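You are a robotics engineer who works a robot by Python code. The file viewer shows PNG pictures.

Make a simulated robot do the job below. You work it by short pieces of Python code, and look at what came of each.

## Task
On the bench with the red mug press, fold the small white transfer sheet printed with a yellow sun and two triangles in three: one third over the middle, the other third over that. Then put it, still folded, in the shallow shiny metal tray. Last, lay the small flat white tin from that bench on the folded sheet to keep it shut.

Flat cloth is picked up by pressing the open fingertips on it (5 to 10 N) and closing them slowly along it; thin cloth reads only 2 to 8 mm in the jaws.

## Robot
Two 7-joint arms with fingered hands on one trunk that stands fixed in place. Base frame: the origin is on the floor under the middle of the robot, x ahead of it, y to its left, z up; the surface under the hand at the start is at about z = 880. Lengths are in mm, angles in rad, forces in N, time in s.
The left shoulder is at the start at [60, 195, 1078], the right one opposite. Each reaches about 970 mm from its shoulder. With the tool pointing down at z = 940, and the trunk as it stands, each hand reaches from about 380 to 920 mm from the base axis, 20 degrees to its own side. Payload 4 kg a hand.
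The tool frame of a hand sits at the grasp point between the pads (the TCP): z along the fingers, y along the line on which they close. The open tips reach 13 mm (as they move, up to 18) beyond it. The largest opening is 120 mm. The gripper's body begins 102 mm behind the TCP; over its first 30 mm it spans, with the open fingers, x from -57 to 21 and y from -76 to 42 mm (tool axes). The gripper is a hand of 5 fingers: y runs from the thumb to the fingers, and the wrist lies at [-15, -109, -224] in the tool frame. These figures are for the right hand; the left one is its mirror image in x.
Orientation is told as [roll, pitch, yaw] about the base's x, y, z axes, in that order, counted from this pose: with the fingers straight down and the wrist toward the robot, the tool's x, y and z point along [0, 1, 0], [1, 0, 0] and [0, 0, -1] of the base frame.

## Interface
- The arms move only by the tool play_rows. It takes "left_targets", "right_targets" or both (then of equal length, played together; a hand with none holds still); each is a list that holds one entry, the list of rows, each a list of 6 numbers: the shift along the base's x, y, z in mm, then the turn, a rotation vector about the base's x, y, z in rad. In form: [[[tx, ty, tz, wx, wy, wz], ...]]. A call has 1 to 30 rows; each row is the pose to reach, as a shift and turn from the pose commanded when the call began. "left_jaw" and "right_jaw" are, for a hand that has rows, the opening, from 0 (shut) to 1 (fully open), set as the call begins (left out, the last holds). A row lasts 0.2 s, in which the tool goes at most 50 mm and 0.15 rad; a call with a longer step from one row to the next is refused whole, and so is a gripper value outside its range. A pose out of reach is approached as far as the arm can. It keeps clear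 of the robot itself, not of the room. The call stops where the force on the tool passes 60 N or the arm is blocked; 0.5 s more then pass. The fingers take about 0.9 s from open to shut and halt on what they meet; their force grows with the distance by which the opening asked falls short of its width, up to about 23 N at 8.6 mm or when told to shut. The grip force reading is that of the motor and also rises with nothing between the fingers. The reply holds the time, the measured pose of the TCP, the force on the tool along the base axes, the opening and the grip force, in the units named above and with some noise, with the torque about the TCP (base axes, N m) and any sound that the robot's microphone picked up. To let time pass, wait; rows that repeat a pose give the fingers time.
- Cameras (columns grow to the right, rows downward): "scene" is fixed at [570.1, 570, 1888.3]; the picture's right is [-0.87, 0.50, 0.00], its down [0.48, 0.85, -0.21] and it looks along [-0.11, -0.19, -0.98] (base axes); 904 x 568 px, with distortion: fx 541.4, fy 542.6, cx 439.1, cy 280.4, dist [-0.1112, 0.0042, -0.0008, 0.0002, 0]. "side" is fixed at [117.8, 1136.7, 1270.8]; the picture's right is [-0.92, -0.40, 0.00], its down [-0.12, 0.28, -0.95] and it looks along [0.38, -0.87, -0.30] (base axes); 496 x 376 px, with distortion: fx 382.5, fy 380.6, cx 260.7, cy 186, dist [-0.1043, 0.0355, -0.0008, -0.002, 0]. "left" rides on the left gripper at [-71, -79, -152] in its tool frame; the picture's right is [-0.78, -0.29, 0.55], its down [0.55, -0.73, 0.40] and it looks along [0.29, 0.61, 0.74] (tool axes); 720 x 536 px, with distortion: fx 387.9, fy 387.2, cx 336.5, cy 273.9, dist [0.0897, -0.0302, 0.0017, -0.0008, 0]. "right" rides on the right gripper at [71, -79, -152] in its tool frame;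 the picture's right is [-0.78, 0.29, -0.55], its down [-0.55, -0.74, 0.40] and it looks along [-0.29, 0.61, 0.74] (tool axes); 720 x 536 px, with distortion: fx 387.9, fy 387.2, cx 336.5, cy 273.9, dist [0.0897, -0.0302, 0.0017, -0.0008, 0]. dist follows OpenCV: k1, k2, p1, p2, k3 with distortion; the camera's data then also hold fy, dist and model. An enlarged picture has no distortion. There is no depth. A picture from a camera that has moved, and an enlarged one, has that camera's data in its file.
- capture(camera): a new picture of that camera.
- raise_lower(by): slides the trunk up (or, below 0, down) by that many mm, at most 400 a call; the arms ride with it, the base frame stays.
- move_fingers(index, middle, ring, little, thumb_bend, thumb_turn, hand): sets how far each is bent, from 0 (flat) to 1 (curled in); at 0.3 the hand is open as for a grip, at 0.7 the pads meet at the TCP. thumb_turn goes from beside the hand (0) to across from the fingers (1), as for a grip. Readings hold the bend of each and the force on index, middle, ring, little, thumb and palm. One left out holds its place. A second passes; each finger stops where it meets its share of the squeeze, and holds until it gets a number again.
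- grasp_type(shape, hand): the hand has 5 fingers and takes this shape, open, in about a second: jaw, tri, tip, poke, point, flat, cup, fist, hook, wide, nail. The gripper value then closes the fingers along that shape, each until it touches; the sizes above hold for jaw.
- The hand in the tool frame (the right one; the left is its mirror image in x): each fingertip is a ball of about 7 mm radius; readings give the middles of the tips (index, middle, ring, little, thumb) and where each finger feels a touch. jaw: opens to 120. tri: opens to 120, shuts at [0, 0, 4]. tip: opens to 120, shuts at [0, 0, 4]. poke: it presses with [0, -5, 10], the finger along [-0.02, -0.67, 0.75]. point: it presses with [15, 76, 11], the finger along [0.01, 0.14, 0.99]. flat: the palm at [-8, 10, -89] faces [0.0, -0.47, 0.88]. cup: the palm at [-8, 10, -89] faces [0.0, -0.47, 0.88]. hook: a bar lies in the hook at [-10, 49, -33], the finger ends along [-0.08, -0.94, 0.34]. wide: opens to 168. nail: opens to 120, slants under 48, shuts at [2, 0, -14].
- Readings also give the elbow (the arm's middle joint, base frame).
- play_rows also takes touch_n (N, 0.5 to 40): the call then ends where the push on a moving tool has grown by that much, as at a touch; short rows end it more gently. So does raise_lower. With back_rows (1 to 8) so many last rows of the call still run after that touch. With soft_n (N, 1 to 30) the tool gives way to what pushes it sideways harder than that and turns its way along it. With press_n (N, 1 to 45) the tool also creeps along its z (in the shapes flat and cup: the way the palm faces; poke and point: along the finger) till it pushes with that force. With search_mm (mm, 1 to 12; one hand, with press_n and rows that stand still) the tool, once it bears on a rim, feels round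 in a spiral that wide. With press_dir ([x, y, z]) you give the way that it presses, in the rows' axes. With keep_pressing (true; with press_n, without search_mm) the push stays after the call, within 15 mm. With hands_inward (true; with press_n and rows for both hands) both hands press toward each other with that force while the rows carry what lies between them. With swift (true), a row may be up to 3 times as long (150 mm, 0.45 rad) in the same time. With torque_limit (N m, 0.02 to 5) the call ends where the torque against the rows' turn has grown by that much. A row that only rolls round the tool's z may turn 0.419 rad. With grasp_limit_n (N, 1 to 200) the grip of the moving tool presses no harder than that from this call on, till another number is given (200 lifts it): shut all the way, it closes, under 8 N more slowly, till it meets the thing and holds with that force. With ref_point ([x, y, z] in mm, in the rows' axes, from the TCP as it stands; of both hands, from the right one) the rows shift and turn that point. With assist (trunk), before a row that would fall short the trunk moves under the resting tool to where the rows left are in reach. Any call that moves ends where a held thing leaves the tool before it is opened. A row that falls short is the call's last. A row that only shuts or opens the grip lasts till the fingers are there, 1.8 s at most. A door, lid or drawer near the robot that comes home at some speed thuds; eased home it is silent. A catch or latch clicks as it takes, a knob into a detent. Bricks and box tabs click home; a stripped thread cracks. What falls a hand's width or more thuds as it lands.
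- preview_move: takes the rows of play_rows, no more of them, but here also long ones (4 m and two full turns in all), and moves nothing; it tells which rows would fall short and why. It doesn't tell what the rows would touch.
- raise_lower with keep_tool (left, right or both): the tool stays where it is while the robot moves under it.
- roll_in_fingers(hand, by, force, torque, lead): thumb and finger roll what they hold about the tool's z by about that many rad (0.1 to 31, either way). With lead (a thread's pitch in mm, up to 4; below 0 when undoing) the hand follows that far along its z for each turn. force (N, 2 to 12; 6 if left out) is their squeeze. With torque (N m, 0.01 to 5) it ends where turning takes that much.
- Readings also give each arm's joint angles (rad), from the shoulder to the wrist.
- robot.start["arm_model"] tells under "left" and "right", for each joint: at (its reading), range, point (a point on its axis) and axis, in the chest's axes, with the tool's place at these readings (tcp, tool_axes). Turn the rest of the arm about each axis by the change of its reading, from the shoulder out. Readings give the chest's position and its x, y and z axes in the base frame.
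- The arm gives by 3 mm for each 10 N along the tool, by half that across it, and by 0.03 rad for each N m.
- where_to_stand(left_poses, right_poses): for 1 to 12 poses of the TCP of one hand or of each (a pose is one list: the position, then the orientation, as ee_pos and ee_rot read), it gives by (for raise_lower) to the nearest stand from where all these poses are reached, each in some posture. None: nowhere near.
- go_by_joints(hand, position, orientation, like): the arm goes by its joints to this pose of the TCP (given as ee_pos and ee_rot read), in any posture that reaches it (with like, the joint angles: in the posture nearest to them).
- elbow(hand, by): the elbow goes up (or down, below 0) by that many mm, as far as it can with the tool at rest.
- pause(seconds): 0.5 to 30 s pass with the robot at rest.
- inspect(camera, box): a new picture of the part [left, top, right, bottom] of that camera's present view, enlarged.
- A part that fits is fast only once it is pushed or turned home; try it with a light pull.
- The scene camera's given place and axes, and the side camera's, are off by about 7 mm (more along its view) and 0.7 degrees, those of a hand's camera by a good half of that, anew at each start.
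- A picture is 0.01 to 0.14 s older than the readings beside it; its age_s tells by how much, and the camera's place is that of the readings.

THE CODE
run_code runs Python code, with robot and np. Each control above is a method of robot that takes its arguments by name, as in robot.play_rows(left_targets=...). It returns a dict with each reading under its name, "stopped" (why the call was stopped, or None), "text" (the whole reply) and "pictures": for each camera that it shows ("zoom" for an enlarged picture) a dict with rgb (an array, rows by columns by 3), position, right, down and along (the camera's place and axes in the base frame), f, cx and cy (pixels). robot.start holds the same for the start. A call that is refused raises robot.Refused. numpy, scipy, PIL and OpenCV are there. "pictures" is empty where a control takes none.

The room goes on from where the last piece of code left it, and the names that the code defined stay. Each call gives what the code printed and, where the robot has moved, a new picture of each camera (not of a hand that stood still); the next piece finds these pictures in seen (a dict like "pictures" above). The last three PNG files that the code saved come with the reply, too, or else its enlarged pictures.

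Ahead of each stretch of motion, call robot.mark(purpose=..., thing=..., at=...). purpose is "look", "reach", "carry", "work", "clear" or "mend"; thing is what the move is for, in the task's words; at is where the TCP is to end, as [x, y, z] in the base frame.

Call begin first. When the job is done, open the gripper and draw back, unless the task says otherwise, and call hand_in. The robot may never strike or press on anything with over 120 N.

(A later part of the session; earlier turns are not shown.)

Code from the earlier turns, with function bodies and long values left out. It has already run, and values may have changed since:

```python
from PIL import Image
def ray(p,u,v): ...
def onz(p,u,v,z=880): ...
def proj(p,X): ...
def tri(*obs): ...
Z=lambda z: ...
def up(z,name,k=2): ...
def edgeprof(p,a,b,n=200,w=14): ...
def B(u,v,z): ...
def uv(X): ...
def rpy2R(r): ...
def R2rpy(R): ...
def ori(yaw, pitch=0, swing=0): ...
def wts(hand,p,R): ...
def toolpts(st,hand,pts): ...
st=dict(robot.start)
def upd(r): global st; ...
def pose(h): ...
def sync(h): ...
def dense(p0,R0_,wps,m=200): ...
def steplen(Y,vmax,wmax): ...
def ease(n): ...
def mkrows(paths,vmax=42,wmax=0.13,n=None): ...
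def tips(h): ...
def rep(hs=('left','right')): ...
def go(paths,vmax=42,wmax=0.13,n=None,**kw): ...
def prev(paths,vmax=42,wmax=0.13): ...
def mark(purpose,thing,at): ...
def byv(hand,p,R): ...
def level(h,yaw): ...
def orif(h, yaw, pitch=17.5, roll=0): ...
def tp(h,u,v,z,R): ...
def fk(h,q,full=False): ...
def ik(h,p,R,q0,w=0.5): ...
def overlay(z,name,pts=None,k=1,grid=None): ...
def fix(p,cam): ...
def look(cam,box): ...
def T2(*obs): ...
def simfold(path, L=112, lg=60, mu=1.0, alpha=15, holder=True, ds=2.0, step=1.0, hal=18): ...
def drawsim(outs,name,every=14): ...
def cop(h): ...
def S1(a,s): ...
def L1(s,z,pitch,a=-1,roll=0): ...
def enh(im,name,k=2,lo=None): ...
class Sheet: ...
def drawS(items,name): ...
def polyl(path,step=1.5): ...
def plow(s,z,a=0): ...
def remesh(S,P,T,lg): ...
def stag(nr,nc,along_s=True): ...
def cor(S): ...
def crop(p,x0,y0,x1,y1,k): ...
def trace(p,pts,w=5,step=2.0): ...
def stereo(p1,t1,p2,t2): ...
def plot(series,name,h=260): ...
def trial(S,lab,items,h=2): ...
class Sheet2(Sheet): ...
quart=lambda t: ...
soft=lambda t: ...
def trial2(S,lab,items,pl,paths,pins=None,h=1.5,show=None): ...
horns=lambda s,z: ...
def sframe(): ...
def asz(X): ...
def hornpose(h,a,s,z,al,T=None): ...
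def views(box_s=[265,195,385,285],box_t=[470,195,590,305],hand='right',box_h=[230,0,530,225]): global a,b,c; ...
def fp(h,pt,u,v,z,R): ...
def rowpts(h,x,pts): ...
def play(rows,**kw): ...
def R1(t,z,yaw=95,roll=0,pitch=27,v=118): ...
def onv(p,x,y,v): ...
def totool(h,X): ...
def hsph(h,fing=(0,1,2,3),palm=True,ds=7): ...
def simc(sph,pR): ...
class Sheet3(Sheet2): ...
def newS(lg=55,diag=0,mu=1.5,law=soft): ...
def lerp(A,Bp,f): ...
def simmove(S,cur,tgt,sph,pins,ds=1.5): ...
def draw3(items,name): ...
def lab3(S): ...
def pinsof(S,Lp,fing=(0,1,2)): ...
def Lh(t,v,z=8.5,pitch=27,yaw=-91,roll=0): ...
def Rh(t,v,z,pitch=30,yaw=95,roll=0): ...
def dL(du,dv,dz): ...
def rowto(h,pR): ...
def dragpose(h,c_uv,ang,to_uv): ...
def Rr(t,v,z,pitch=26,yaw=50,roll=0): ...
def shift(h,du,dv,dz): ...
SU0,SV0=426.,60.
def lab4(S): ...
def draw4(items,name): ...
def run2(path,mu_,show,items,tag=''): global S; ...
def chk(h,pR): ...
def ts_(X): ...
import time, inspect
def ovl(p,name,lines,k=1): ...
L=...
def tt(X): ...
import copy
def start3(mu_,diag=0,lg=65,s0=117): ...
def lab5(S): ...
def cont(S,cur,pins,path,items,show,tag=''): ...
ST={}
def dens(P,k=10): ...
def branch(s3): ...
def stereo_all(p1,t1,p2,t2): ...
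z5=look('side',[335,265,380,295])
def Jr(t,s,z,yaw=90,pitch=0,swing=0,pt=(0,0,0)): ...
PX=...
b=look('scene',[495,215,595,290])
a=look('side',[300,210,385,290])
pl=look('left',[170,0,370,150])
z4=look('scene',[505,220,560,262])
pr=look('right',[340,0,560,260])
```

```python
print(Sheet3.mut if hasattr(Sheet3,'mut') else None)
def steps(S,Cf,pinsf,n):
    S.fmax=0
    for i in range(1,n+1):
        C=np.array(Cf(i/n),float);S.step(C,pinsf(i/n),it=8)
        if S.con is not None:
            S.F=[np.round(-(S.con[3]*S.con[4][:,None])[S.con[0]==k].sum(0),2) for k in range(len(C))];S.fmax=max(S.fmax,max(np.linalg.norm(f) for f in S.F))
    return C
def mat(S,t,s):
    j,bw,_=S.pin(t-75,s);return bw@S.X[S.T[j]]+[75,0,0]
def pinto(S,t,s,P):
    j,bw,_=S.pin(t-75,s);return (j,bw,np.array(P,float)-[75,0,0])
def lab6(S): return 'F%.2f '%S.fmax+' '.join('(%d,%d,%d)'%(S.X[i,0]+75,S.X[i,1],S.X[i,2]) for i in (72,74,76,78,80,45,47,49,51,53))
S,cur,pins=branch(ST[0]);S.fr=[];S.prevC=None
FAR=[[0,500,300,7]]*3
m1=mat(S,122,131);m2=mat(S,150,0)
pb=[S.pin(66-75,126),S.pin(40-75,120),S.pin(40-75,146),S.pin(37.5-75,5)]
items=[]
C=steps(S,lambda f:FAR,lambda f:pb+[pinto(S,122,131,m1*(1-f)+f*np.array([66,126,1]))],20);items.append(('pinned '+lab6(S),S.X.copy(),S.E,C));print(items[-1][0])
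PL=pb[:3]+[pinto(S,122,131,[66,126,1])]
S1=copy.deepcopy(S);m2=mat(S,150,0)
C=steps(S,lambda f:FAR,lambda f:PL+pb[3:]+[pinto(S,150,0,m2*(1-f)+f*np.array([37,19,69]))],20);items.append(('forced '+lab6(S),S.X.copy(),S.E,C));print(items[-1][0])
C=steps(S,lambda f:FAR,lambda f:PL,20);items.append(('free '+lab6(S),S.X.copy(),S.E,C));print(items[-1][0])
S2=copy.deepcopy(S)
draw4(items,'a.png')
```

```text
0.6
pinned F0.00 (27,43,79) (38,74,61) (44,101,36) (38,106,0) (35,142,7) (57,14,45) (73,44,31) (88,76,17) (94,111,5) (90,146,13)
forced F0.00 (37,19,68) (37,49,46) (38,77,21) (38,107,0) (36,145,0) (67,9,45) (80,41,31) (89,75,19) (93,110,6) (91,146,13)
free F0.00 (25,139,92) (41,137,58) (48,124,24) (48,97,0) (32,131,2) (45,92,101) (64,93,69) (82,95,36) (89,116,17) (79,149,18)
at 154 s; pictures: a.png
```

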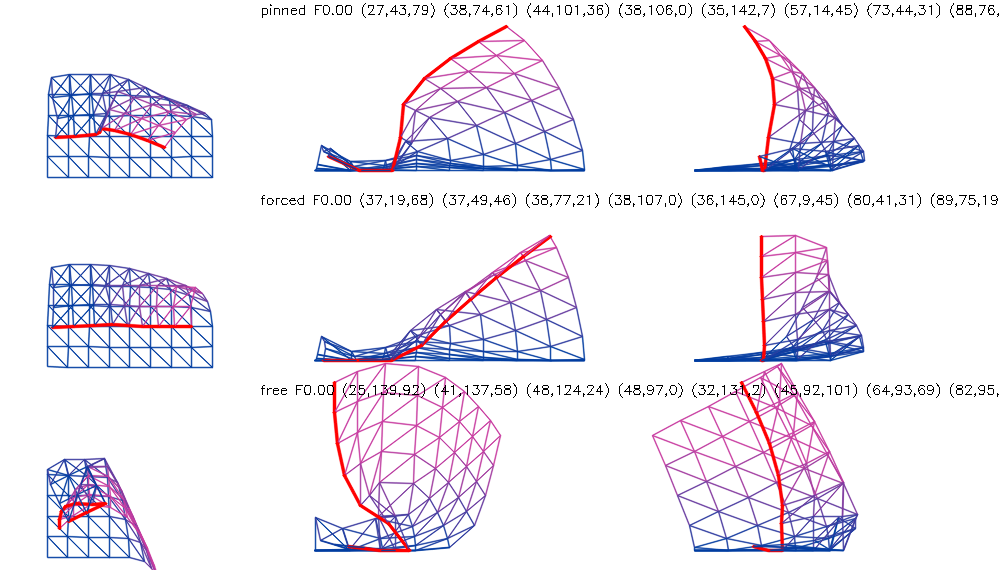

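```python
te=trace(b,[(346,76),(385,78),(430,88),(470,107),(505,137),(530,172),(552,218),(573,257),(597,286)],w=4)
tl=trace(pl,[(100,68),(140,75),(180,95),(215,118),(250,155),(290,205),(330,265),(365,330),(398,395),(422,460)],w=4)
print('A',ts_(T2((pl,97,66),(b,343,76))[0]),T2((pl,97,66),(b,343,76))[1],ts_(T2((pl,97,66),(a,465/2,62))[0]))
print('nearV right',ts_(T2((pl,387,221),(b,235,149))[0]),T2((pl,387,221),(b,235,149))[1])
stereo_all(b,te[::12],pl,tl)
tz=trace(a,np.array([(467,127),(510,165),(545,205),(572,250),(590,305),(598,370),(596,430),(593,490)])/2,w=2,step=1)
stereo_all(pl,tl[::20],a,tz)
```

```text
A [32.3 19.4 73.8] [1.8, 1.8] [31.1 22.9 72.4]
nearV right [37.2  2.5 13.7] [1.2, 1.2]
[346.   74.9] [[27.9, 21.7, 58.0]]
[370.   77.5] [[26.8, 27.5, 57.4]]
[393.6  80.9] [[25.8, 33.4, 56.2]]
[417.1  85.7] [[24.7, 39.4, 54.4]]
[440.   92.1] [[24.1, 45.4, 52.3]]
[462.4 101.5] [[23.8, 51.6, 49.0]]
[482.4 114.6] [[24.3, 57.6, 45.0]]
[500.1 131.4] [[25.6, 63.4, 40.0]]
[515. 150.] [[27.5, 68.7, 35.0]]
[528.2 170.1] [[30.0, 73.7, 30.0]]
[539.5 191.1] [[33.0, 78.3, 25.4]]
[549.5 213.1] [[36.3, 82.6, 20.6]]
[559.7 234.9] [[39.7, 87.0, 16.2]]
[571.5 255.8] [[42.9, 91.7, 12.2]]
[587.3 273.8] [[45.4, 97.0, 8.9]]
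[100.1  65.1] []
[139.   76.4] [[28.4, 22.3, 67.0]]
[176.5  90.5] [[24.7, 36.4, 60.1]]
[210.  112.8] [[23.1, 48.2, 54.0]]
[239.9 139.5] [[23.0, 56.4, 48.4]]
[266.8 169.5] [[24.0, 63.0, 43.2]]
[291.5 201.2] [[25.5, 68.9, 38.3]]
[314.5 234.2] [[27.4, 73.9, 33.5]]
[335.4 268.5] [[29.9, 78.2, 29.0]]
[353.9 304.1] [[32.7, 82.7, 24.8]]
[371.9 339.8] [[35.7, 86.6, 20.5]]
[388.5 376.3] [[38.9, 90.8, 16.5]]
[404.5 412.8] []
[419.6 449.9] []
at 154 s; pictures: none, as the robot has not moved
```

```python
DT=3.5
S,cur,pins=branch(ST[0]);S.fr=[];S.prevC=None;S.w*=(65/55)**3
obs_=[((150,0),(31,21,70)),((150,37.5),(23,52,51)),((150,75),(31,78,27)),((150,104),(44,97,8)),((123,132),(64,126,1)),((37.5,2),(34,3,9)),((93.75,150),(88,148,9))]
m0=[mat(S,*m) for m,_ in obs_]
pb=[S.pin(67.5-75,126),S.pin(38-75,120),S.pin(38-75,146)]
items=[]
C=steps(S,lambda f:FAR,lambda f:pb+[pinto(S,*m,x0*(1-f)+f*(np.array(x)+[DT,0,0])) for (m,x),x0 in zip(obs_,m0)],30);items.append(('fit '+lab6(S),S.X.copy(),S.E,C));print(items[-1][0])
for m in [(93.75,0),(75,0),(123,20),(123,33),(123,45),(123,60),(112,33),(131,33)]: print(m,np.round(mat(S,*m)-[DT,0,0],1))
SF=copy.deepcopy(S)
PLs=pb+[pinto(S,123,132,[67.5,126,1]),pinto(S,37.5,2,mat(S,37.5,2))]
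C=steps(S,lambda f:FAR,lambda f:PLs,6);items.append(('free '+lab6(S),S.X.copy(),S.E,C));print(items[-1][0])
draw4(items,'a.png')
# overlay of the fitted mesh
def meshovl(p,S,name,k=1):
    Ls=[((255,0,0),[(S.X[i,0]+75-DT+SU0,S.X[i,1]+SV0,S.X[i,2]+880.5) for i in e]) for e in S.E if min(e)>=18]
    ovl(p,name,Ls,k)
meshovl(b,SF,'b.png');meshovl(a,SF,'c.png',2)
```

```text
fit F0.00 (34,21,69) (27,52,50) (36,79,26) (44,103,1) (36,140,0) (54,11,49) (71,43,40) (82,77,31) (91,111,16) (91,148,9)
(93.75, 0) [50.9 11.5 49.7]
(75, 0) [52.4  5.5 32. ]
(123, 20) [49.7 35.  57.5]
(123, 33) [49.7 47.7 57.7]
(123, 45) [51.1 58.8 53.2]
(123, 60) [53.  72.3 46.9]
(112, 33) [60.2 46.4 57.6]
(131, 33) [42.4 48.3 55.4]
free F0.00 (44,40,91) (51,72,73) (55,103,52) (51,125,24) (56,144,13) (70,13,51) (80,45,35) (89,78,18) (93,111,1) (88,141,20)
at 154 s; pictures: a.png, b.png, c.png
```

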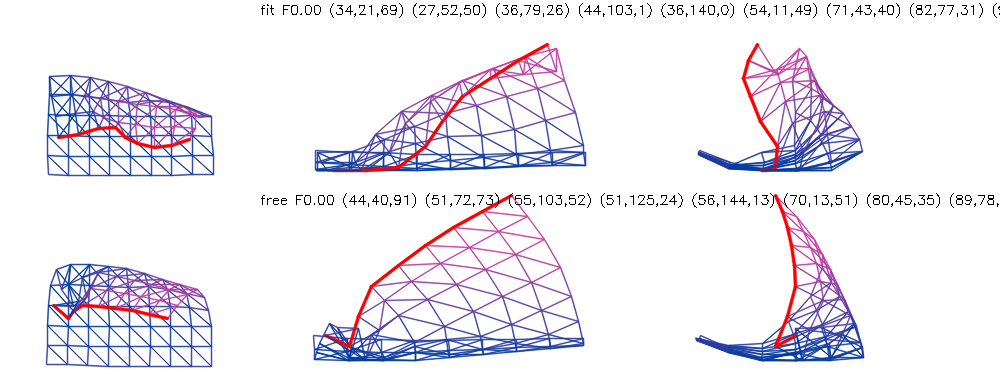

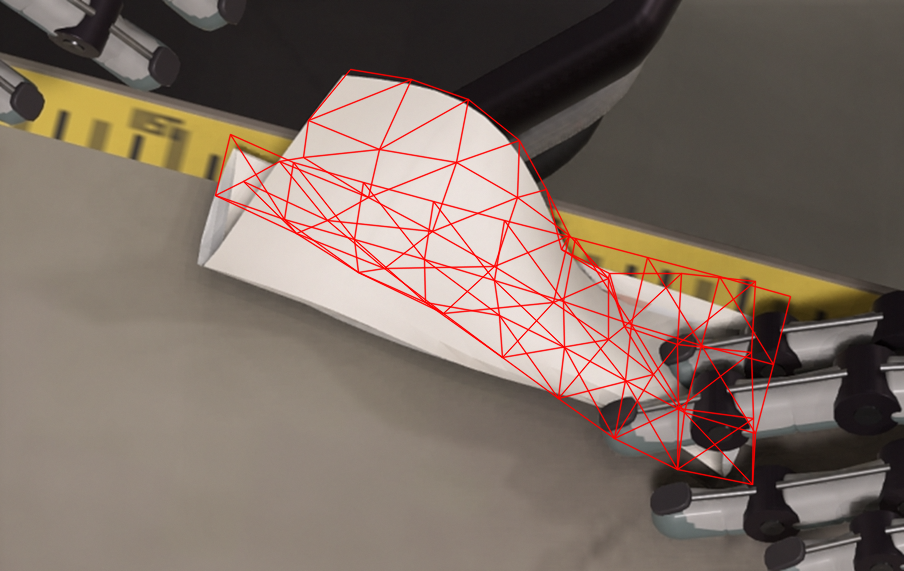

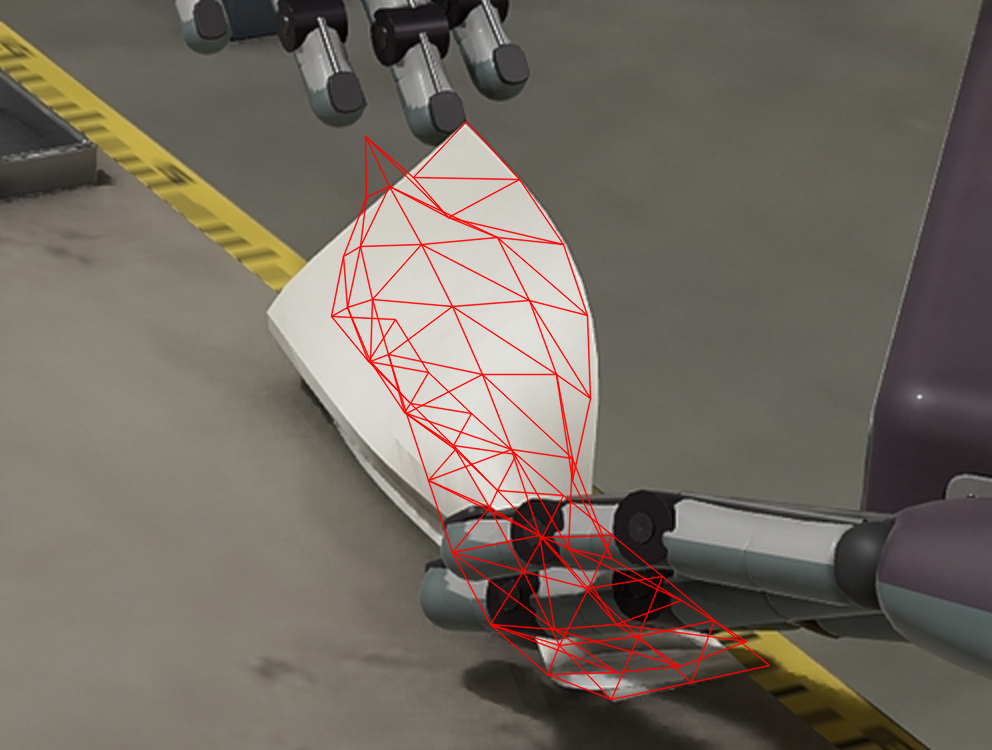

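```python
TH_=np.array([0,-38,3.])
def Jt(t,s,z,pitch=15,yaw=90,swing=0): return Jr(t,s,z,yaw,pitch,swing,TH_)
PJ=[Jt(25,-105,85,pitch=12,yaw=87),Jt(52,-30,98,pitch=14),Jt(62,32,84),Jt(60,42.5,62)]
mark('reach','transfer sheet',PJ[-1][0])
r=upd(robot.grasp_type(shape='jaw',hand='right'));print(r['stopped'])
rep(['right'])
for p_ in PJ: print(chk('right',p_))
prev({'right':PJ})
```

```text
None
t 154.8 stopped None
right uvz [420.2 -77.3 898.7] rot [0.013, -0.125, 2.259] F [-0.4  0.1 -0.3] open 114.2 ff [0.0, 0.0, 0.0, 0.0, 0.0, 0.0]
   tips [[420.8, -9.0, 903.5], [438.8, -6.1, 902.7], [454.7, -9.9, 908.0], [470.8, -13.8, 925.2], [404.3, -133.7, 886.9]]
[[450, 59, 106], [468, 63, 106], [484, 59, 111], [500, 55, 129], [440, -64, 79], [376, -114, 228], [460, -162, 292], [460, -18, 185]]
[[472, 133, 123], [490, 138, 123], [506, 135, 128], [522, 130, 145], [468, 10, 91], [407, -47, 238], [493, -94, 301], [486, 54, 199]]
[[482, 195, 111], [500, 199, 111], [516, 196, 116], [532, 192, 133], [478, 72, 77], [417, 12, 223], [503, -35, 285], [496, 115, 185]]
[[480, 205, 89], [498, 210, 89], [514, 207, 94], [530, 202, 111], [476, 83, 55], [415, 23, 201], [501, -25, 263], [494, 125, 163]]
9 every row is in reach
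right fingertips at the last pose, as now bent (base frame): [[194.0, 483.0, 963.0], [204.0, 497.0, 963.0], [217.0, 508.0, 968.0], [232.0, 517.0, 985.0], [279.0, 392.0, 932.0]]
at 155 s; pictures: scene, right, side
```

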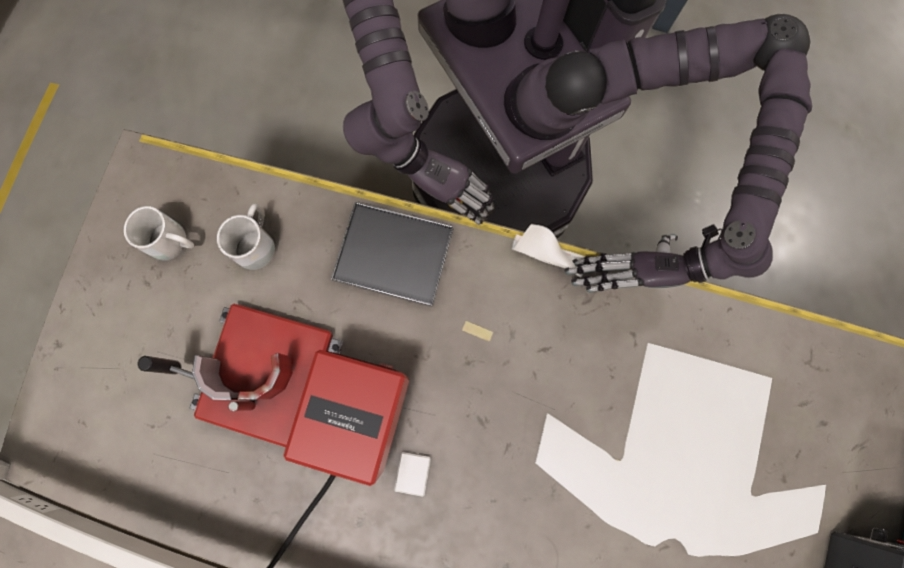

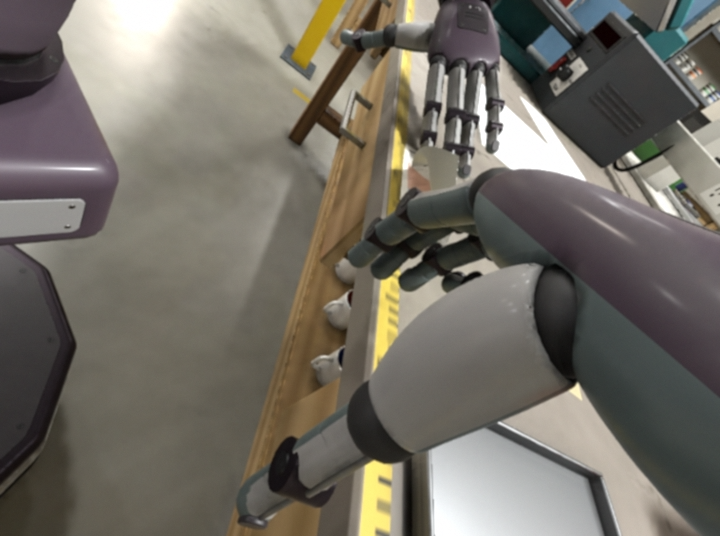

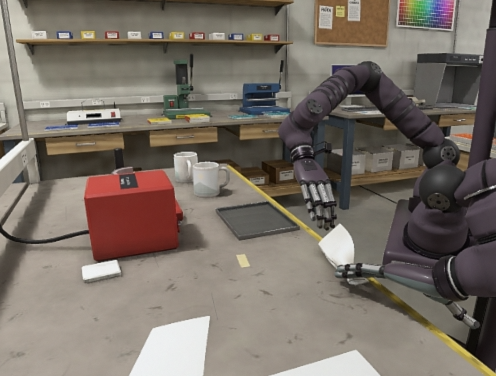

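```python
print(st['right_fingertips'])
PJ=[Jt(20,-120,75,pitch=11,yaw=87),Jt(52,-35,98,pitch=14),Jt(63,30,86),Jt(63,43,68)]
mark('reach','transfer sheet',PJ[-1][0])
r=go({'right':PJ},vmax=35,right_jaw=0.517)
rep(['right','left']);print(st['right_fingertips'])
b=look('scene',[495,215,595,290]); a=look('side',[300,195,385,275])
ovl(b,'b.png',L);overlay(a,'a.png',k=2)
pl=look('left',[130,0,370,180]);overlay(pl,'c.png')
```

```text
[[6.0, 68.1, 3.8], [-11.6, 72.6, 4.9], [-27.8, 71.0, -0.8], [-43.9, 70.9, -18.4], [10.3, -58.7, 4.7]]
t 157.4 stopped None
right uvz [487.2 137.3 955.1] rot [0.015, -0.241, 2.345] F [ 0.2 -0.2 -0.4] open 60.9 ff [0.1, 0.0, 0.0, 0.1, 0.1, 0.0]
   tips [[482.1, 175.8, 959.9], [498.8, 174.4, 961.0], [514.3, 174.5, 964.7], [529.3, 172.3, 978.9], [486.2, 100.3, 941.3]]
left uvz [513.9 296.4 849. ] rot [0.46, -0.192, -0.834] F [ 0.3 -0.7  7.8] open 202.3 ff [0.0, 0.1, 0.0, 0.0, 0.1, 0.1]
   tips [[490.2, 186.3, 888.3], [511.0, 175.8, 895.8], [531.0, 190.6, 899.6], [543.0, 213.6, 926.4], [377.4, 372.1, 867.1]]
[[5.5, 38.5, 4.6], [-11.2, 37.5, 3.0], [-26.7, 38.7, -0.8], [-41.5, 40.1, -15.3], [0.5, -39.3, 4.6]]
at 157 s; pictures: scene, right, side, b.png, a.png, c.png
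```

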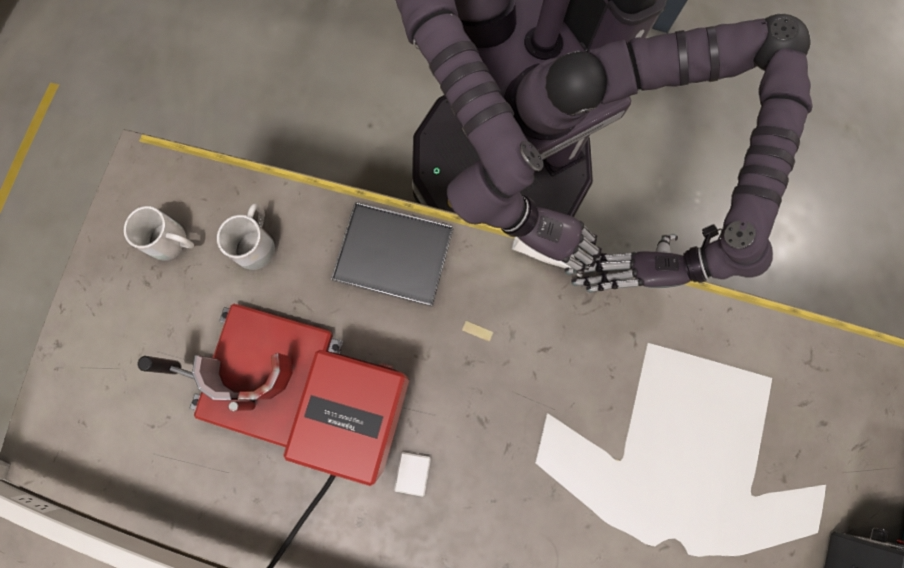

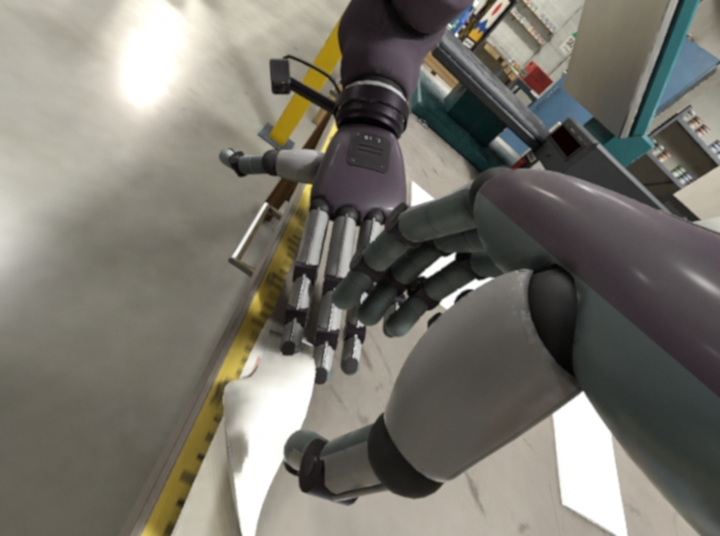

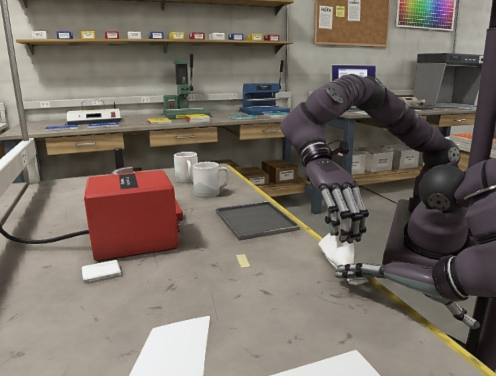

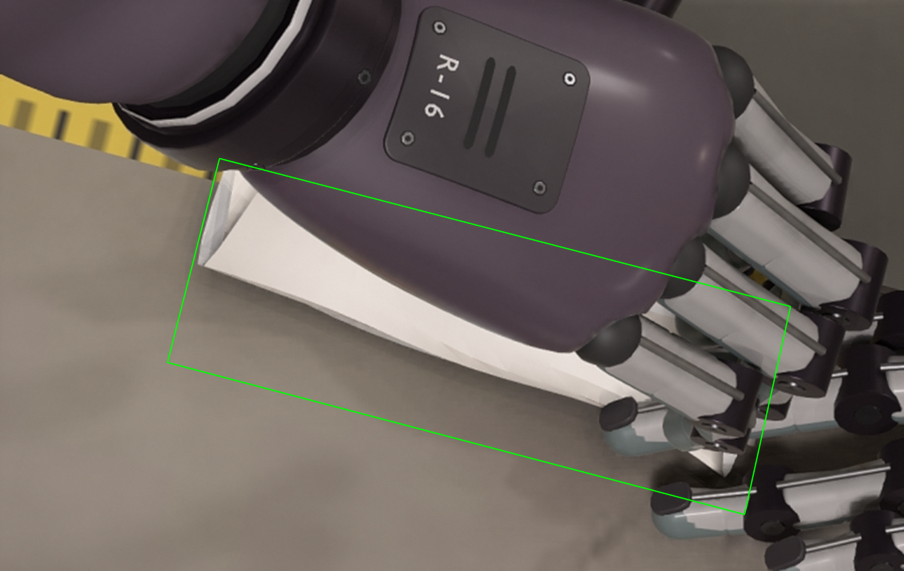

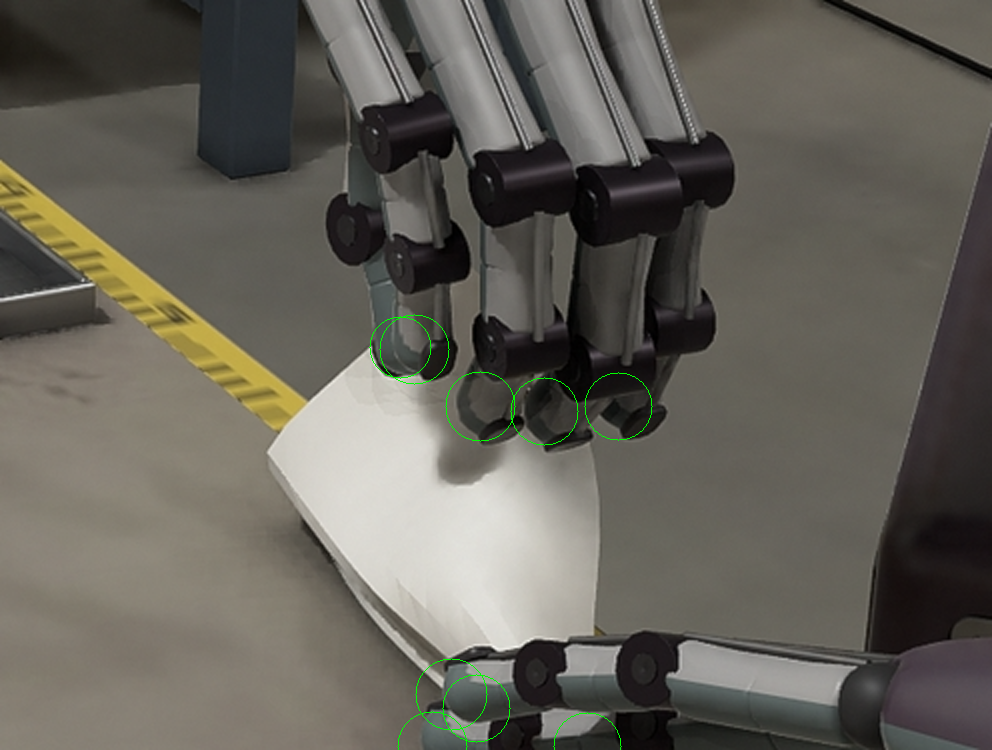

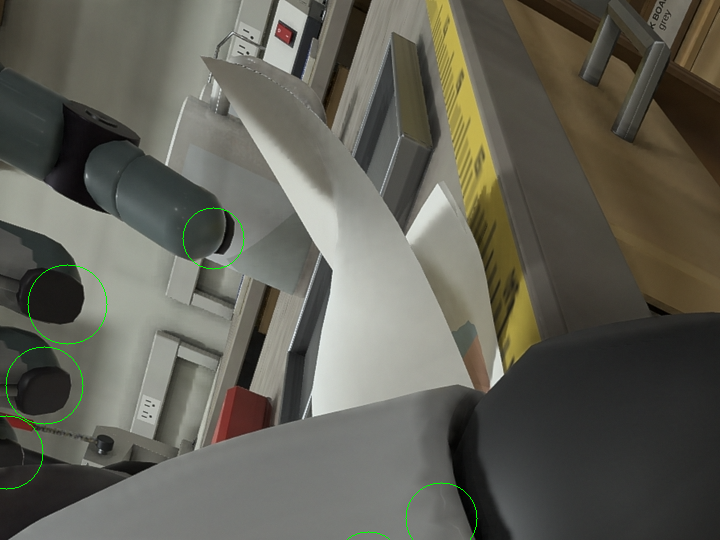

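```python
sync('right');TH_=np.array(st['right_fingertips'][4])
print('IP',ts_(T2((pl,88,160),(a,355/2,230/2))[0]),T2((pl,88,160),(a,355/2,230/2))[1],'tip',ts_(tips('right')[4]))
pr=look('right',[150,330,420,535]);overlay(pr,'a.png')
print('A',[ts_(onv(pl,201,57,SV0+s_)) for s_ in (19,22)])
```

```text
IP [62.3 25.3 87.7] [3.6, 3.6] tip [60.2 40.3 61.3]
A [array([31.1, 19. , 73.7]), array([30.5, 22. , 73.5])]
at 157 s; pictures: a.png
```

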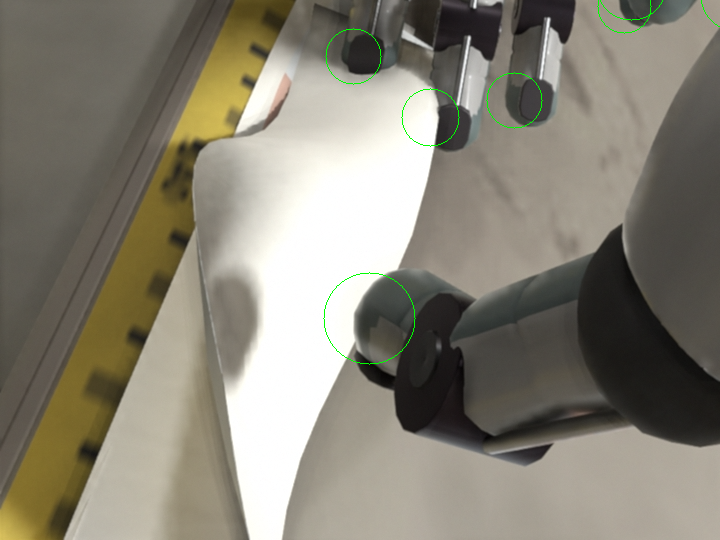

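```python
def v3(bl=[130,0,370,180],br=[150,300,450,535],bs=[300,210,385,290]):
    global a,b,pl,pr
    b=look('scene',[495,215,595,290]); a=look('side',bs);pl=look('left',bl);pr=look('right',br)
    ovl(b,'b.png',L);overlay(a,'a.png',k=2,pts=[])
    im=np.concatenate([pl['rgb'],pr['rgb'][:pl['rgb'].shape[0]]],1) if pr['rgb'].shape[0]>=pl['rgb'].shape[0] else np.concatenate([pl['rgb'][:pr['rgb'].shape[0]],pr['rgb']],1)
    Image.fromarray(im).save('c.png')
PJ=[Jt(51,35,54.5),Jt(46.5,31.5,49),Jt(50,29,40),Jt(56,26,28)]
mark('work','transfer sheet',PJ[-1][0])
r=go({'right':PJ},vmax=7)
rep(['right','left']);v3()
```

```text
t 159.6 stopped None
right uvz [483.6 122.7 924.8] rot [0.0, -0.262, 2.352] F [-0.5  0.5 -0.7] open 60.9 ff [0.0, 0.0, 0.0, 0.0, 0.0, 0.1]
   tips [[478.3, 161.1, 930.3], [494.9, 159.6, 931.6], [510.4, 159.7, 935.6], [525.2, 157.3, 950.0], [482.4, 86.1, 909.9]]
left uvz [513.9 296.4 848.9] rot [0.46, -0.192, -0.834] F [ 0.2 -0.4  8.6] open 202.3 ff [0.0, 0.0, 0.0, 0.1, 0.0, 0.0]
   tips [[490.2, 186.3, 888.2], [511.0, 175.8, 895.7], [531.0, 190.6, 899.5], [543.0, 213.6, 926.3], [377.4, 372.1, 867.0]]
at 160 s; pictures: scene, right, side, b.png, a.png, c.png
```

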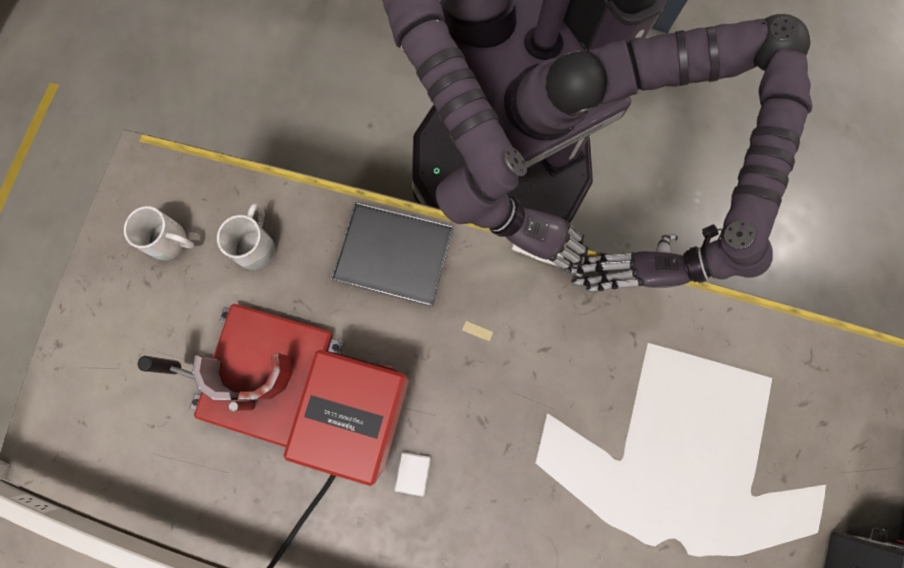

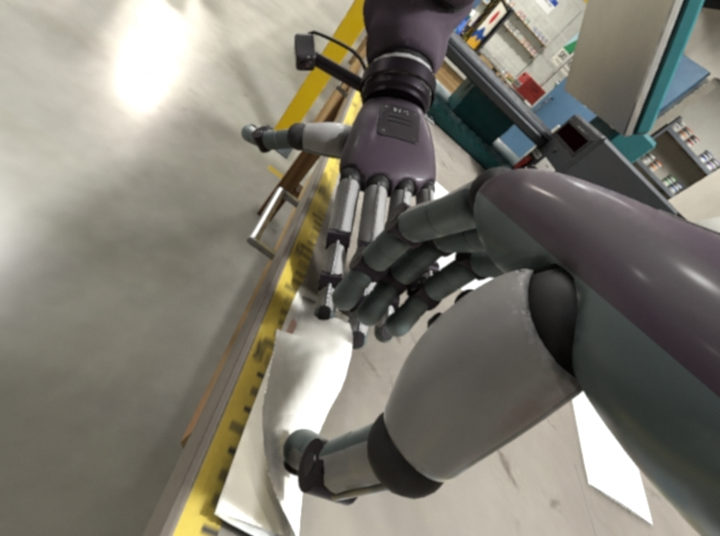

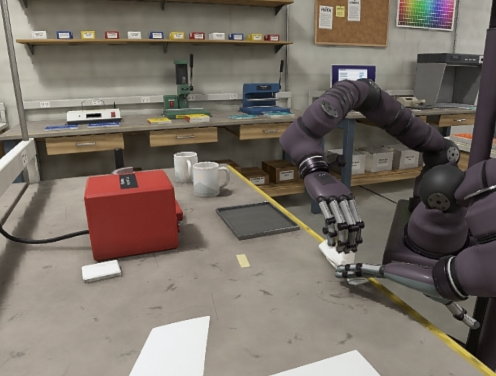

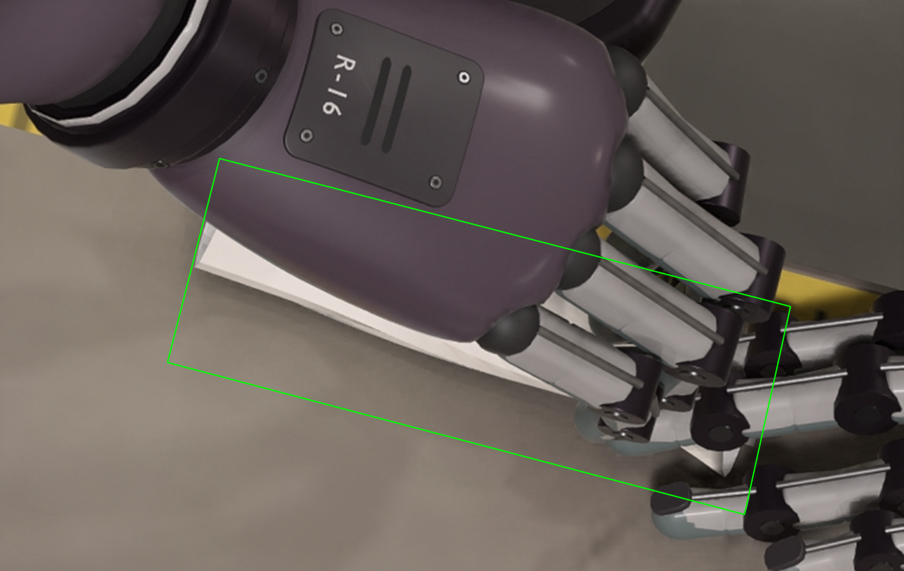

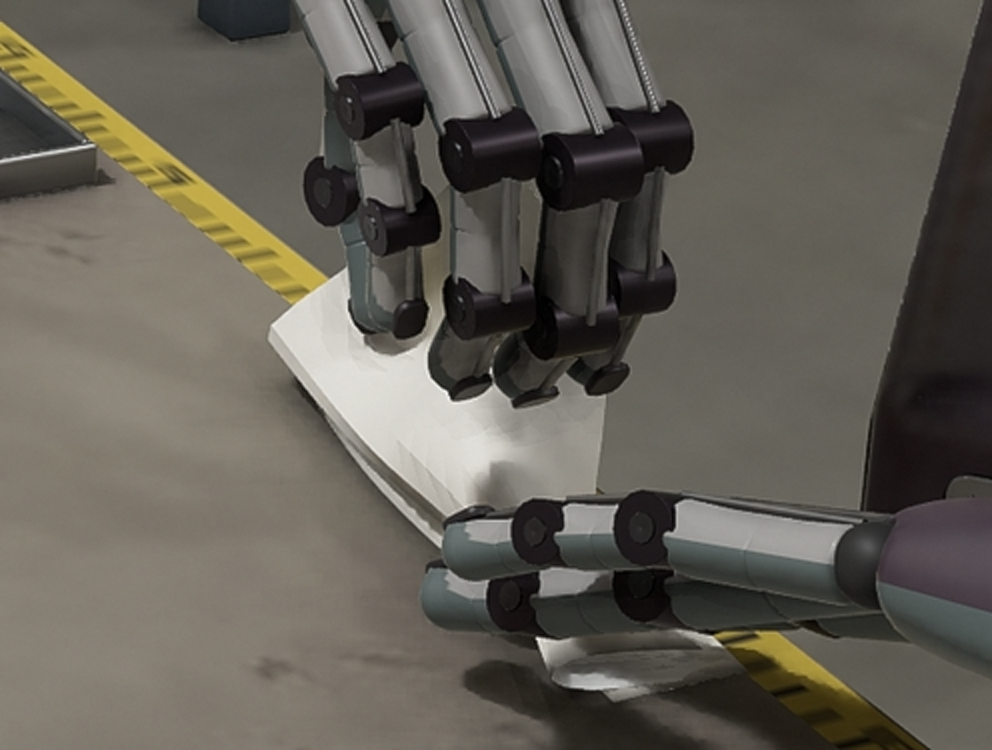

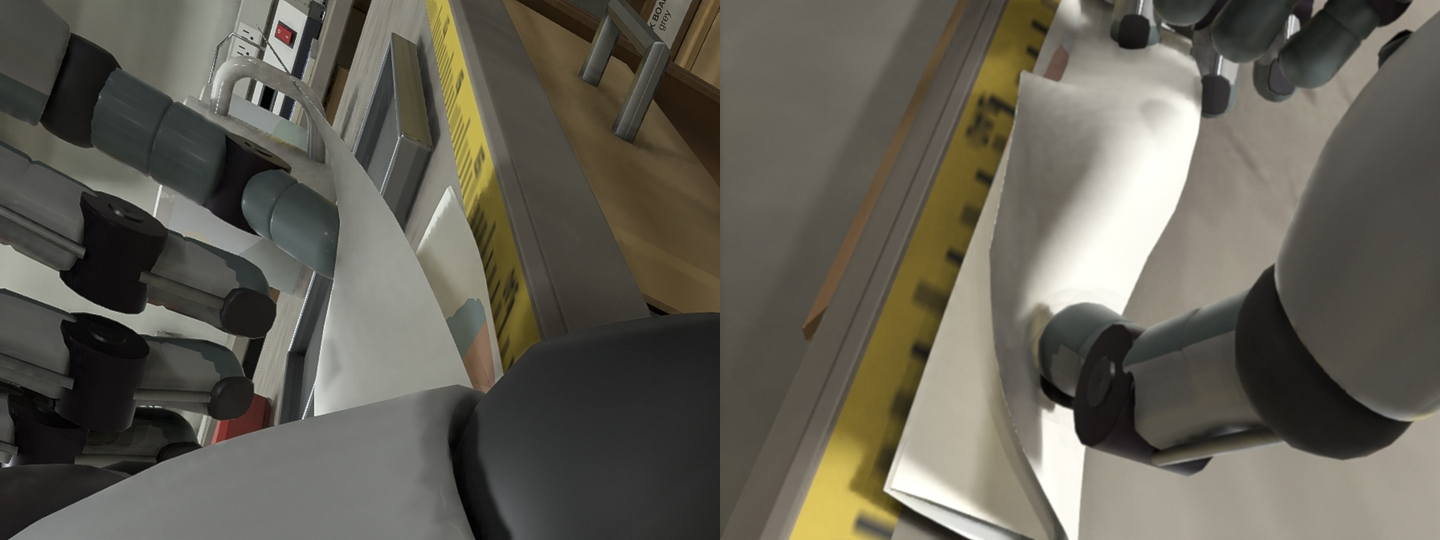

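```python
pr=look('right',[190,420,350,536]);overlay(pr,'a.png',pts=[])
pl=look('left',[210,20,330,110]);overlay(pl,'c.png',pts=[])
print('Bk',ts_(T2((a,267/2,337/2),(b,196,267))[0]),T2((a,267/2,337/2),(b,196,267))[1])
z5=look('side',[315,225,355,255]);overlay(z5,'b.png',pts=[],k=2)
```

```text
Bk [70.   0.9 11.8] [0.7, 0.7]
at 160 s; pictures: a.png, c.png, b.png
```

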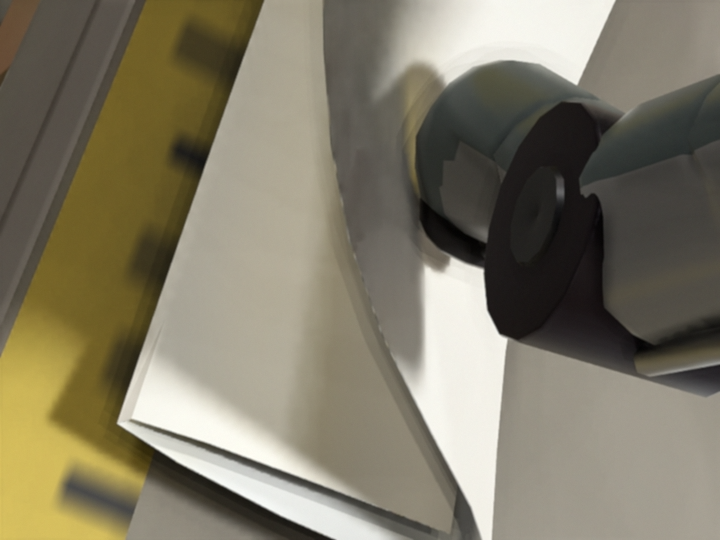

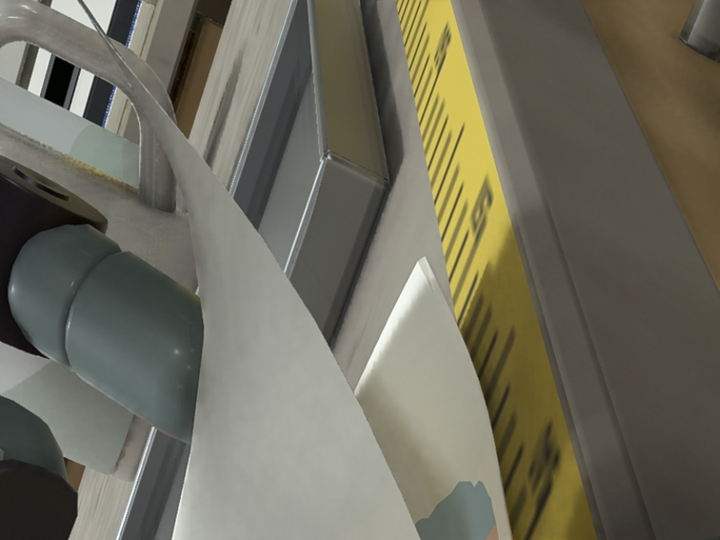

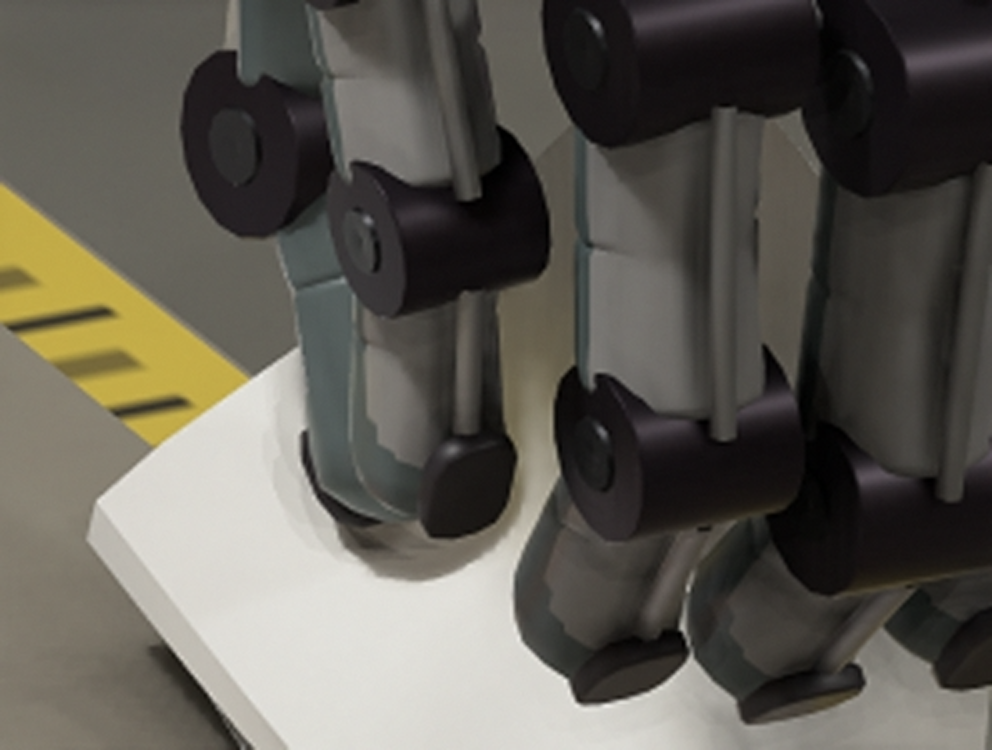

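```python
src=inspect.getsource(Sheet.ev).replace('abs(th)>3.0','abs(th)>9.0')
import textwrap
exec(textwrap.dedent(src).replace('def ev','def _ev'),globals());Sheet.ev=_ev
def mkF(lg=55,diag=0,mu=1.2,ks=100.):
    S=Sheet3(N=9,lg=lg,ks=ks,diag=diag,mu=mu,edge=-200);S.law=soft
    t=S.X0[:,0]+75;m=t<37;th=np.radians(176);d=37.5-t[m]
    S.X[m,0]=37.5-d*np.cos(th)-75;S.X[m,2]=d*np.sin(th)
    m=t>94;th=np.radians(100);d=t[m]-93.75;S.X[m,0]=93.75+d*np.cos(th)-75;S.X[m,2]=d*np.sin(th)
    S.raw=True;S.thp=Sheet.hinge(S,S.X,False);S.raw=False
    return S
def drawF(items,name):
    its=[]
    for lab,X,E,C in items: its.append((lab,X[::-1].copy(),80-E,C))
    draw3(its,name)
def state0(lg,diag,sm=132,tm=123,ks=100.):
    S=mkF(lg,diag,ks=ks)
    pb=[S.pin(67.5-75,126),pinto(S,7.5,126,[67.5,126,0])]
    pr_=[pinto(S,14,38,[61,38,0]),pinto(S,20,73,[55,73,0]),S.pin(61-75,38),S.pin(55-75,73)]
    m1=mat(S,tm,sm);mid=np.array([70,126,24.]);end=np.array([67.5,126,1])
    steps(S,lambda f:FAR,lambda f:pb+pr_+[pinto(S,tm,sm,m1*(1-f)+f*mid)],14)
    steps(S,lambda f:FAR,lambda f:pb+pr_+[pinto(S,tm,sm,mid*(1-f)+f*end)],16)
    S.PL=pb+[pinto(S,tm,sm,end),S.pin(42-75,126)]
    C=steps(S,lambda f:FAR,lambda f:S.PL,10)
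    return S,C
items=[];SS={}
for lg,dg,sm in ((55,0,130),(40,0,130),(55,1,130),(40,1,130),(45,0,126)):
    S,C=state0(lg,dg,sm);SS[lg,dg,sm]=S;items.append((f'{lg},{dg},{sm} '+lab6(S),S.X.copy(),S.E,C));print(items[-1][0])
drawF(items,'a.png')
```

```text
55,0,130 F0.00 (16,65,94) (30,93,73) (40,119,48) (44,135,15) (41,120,17) (49,29,68) (64,57,48) (79,85,28) (92,114,7) (93,136,18)
40,0,130 F0.00 (7,65,86) (23,93,67) (37,120,45) (45,137,13) (41,119,17) (44,29,65) (61,57,46) (77,86,28) (91,114,7) (92,137,18)
55,1,130 F0.00 (54,-3,26) (50,33,16) (47,68,5) (45,104,6) (39,141,7) (92,0,3) (93,37,1) (93,74,0) (93,112,0) (93,149,1)
40,1,130 F0.00 (54,-3,25) (50,33,16) (47,68,5) (45,104,6) (39,141,7) (92,0,3) (93,37,1) (93,74,0) (93,112,0) (93,149,1)
45,0,126 F0.00 (30,4,11) (33,40,4) (36,77,0) (39,115,0) (42,151,8) (85,1,21) (88,38,15) (86,74,15) (82,112,17) (81,149,18)
at 160 s; pictures: a.png
```

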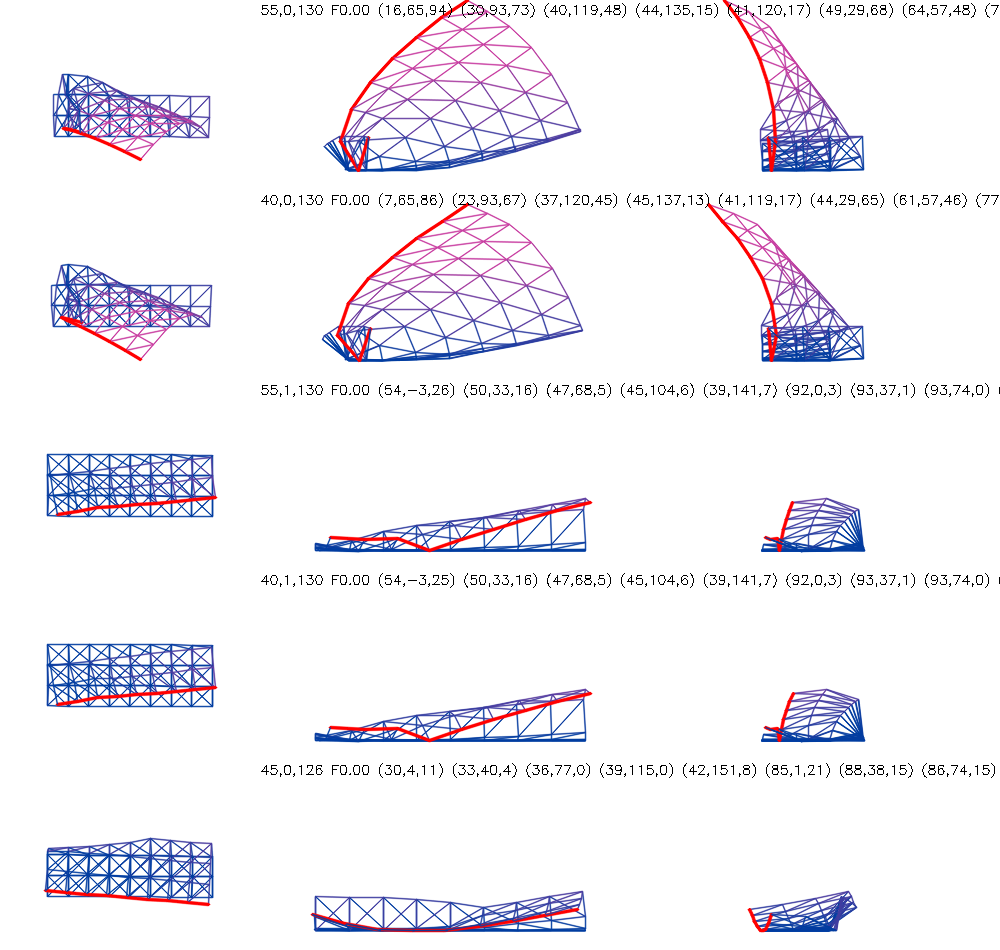

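```python
def state1(lg,sm,tm,ks,force=True):
    S=mkF(lg,0,ks=ks)
    pb=[S.pin(67.5-75,126),pinto(S,7.5,126,[67.5,126,0])]
    pr_=[pinto(S,14,38,[61,38,0]),pinto(S,20,73,[55,73,0]),S.pin(61-75,38),S.pin(55-75,73)]
    obs_=[((150,0),(31,21,70)),((150,37.5),(23,52,51)),((150,75),(31,78,27)),((150,104),(44,97,8)),((93.75,0),(68,5,27)),((112.5,0),(55,11,42)),((tm,sm),(64,126,2))]
    m0=[mat(S,*m) for m,_ in obs_]
    steps(S,lambda f:FAR,lambda f:pb+pr_+[pinto(S,*m,x0*(1-f)+f*(np.array(x)+[DT,0,0])) for (m,x),x0 in zip(obs_,m0)],30)
    l0=lab6(S);S.PL=pb+[pinto(S,tm,sm,[67.5,126,2]),S.pin(42-75,126)]
    C=steps(S,lambda f:FAR,lambda f:S.PL,14)
    return S,C,l0
items=[];SS={}
for lg,sm,tm,ks in ((45,128,123,100),(45,130,123,10),(45,132,123,3),(35,130,123,10),(45,130,126,10)):
    S,C,l0=state1(lg,sm,tm,ks);SS[lg,sm,tm,ks]=S;items.append((f'{lg},{sm},{tm},{ks} '+lab6(S),S.X.copy(),S.E,C));print(l0);print(items[-1][0])
drawF(items,'a.png')
```

```text
F0.00 (34,20,69) (28,52,50) (36,79,26) (46,105,2) (36,141,0) (70,4,27) (77,39,28) (85,75,23) (92,110,11) (91,148,11)
45,128,123,100 F0.00 (61,51,106) (60,80,82) (54,104,54) (45,117,20) (34,131,5) (85,22,67) (88,52,45) (92,82,23) (93,113,2) (86,146,18)
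F0.00 (34,20,69) (26,51,50) (34,78,27) (48,104,2) (37,140,0) (71,5,27) (67,41,19) (85,73,22) (93,109,10) (94,147,5)
45,130,123,10 F0.00 (59,9,61) (57,45,52) (50,76,33) (44,106,10) (37,139,0) (83,3,22) (81,39,17) (91,74,7) (94,111,0) (93,149,0)
F0.00 (34,21,69) (26,51,50) (34,78,27) (50,103,2) (38,138,0) (71,5,27) (71,40,19) (80,74,19) (93,109,12) (93,147,8)
45,132,123,3 F0.00 (56,4,53) (55,41,48) (50,76,35) (44,106,14) (37,136,0) (88,0,12) (90,36,8) (93,73,3) (94,110,0) (93,149,0)
F0.00 (34,20,69) (26,51,50) (34,78,27) (49,104,2) (37,140,0) (71,5,27) (67,41,19) (85,73,22) (93,109,9) (94,147,5)
35,130,123,10 F0.00 (59,9,61) (57,46,52) (51,77,33) (44,106,10) (37,140,0) (83,2,22) (81,39,17) (92,74,7) (94,111,0) (93,149,0)
F0.00 (34,21,69) (26,52,50) (35,78,27) (48,103,2) (43,137,11) (71,5,27) (70,39,20) (82,74,20) (92,110,10) (94,147,0)
45,130,126,10 F0.00 (53,5,49) (52,42,43) (49,77,30) (45,107,9) (42,138,11) (90,0,12) (91,37,7) (93,74,3) (94,112,0) (93,149,1)
at 160 s; pictures: a.png
```

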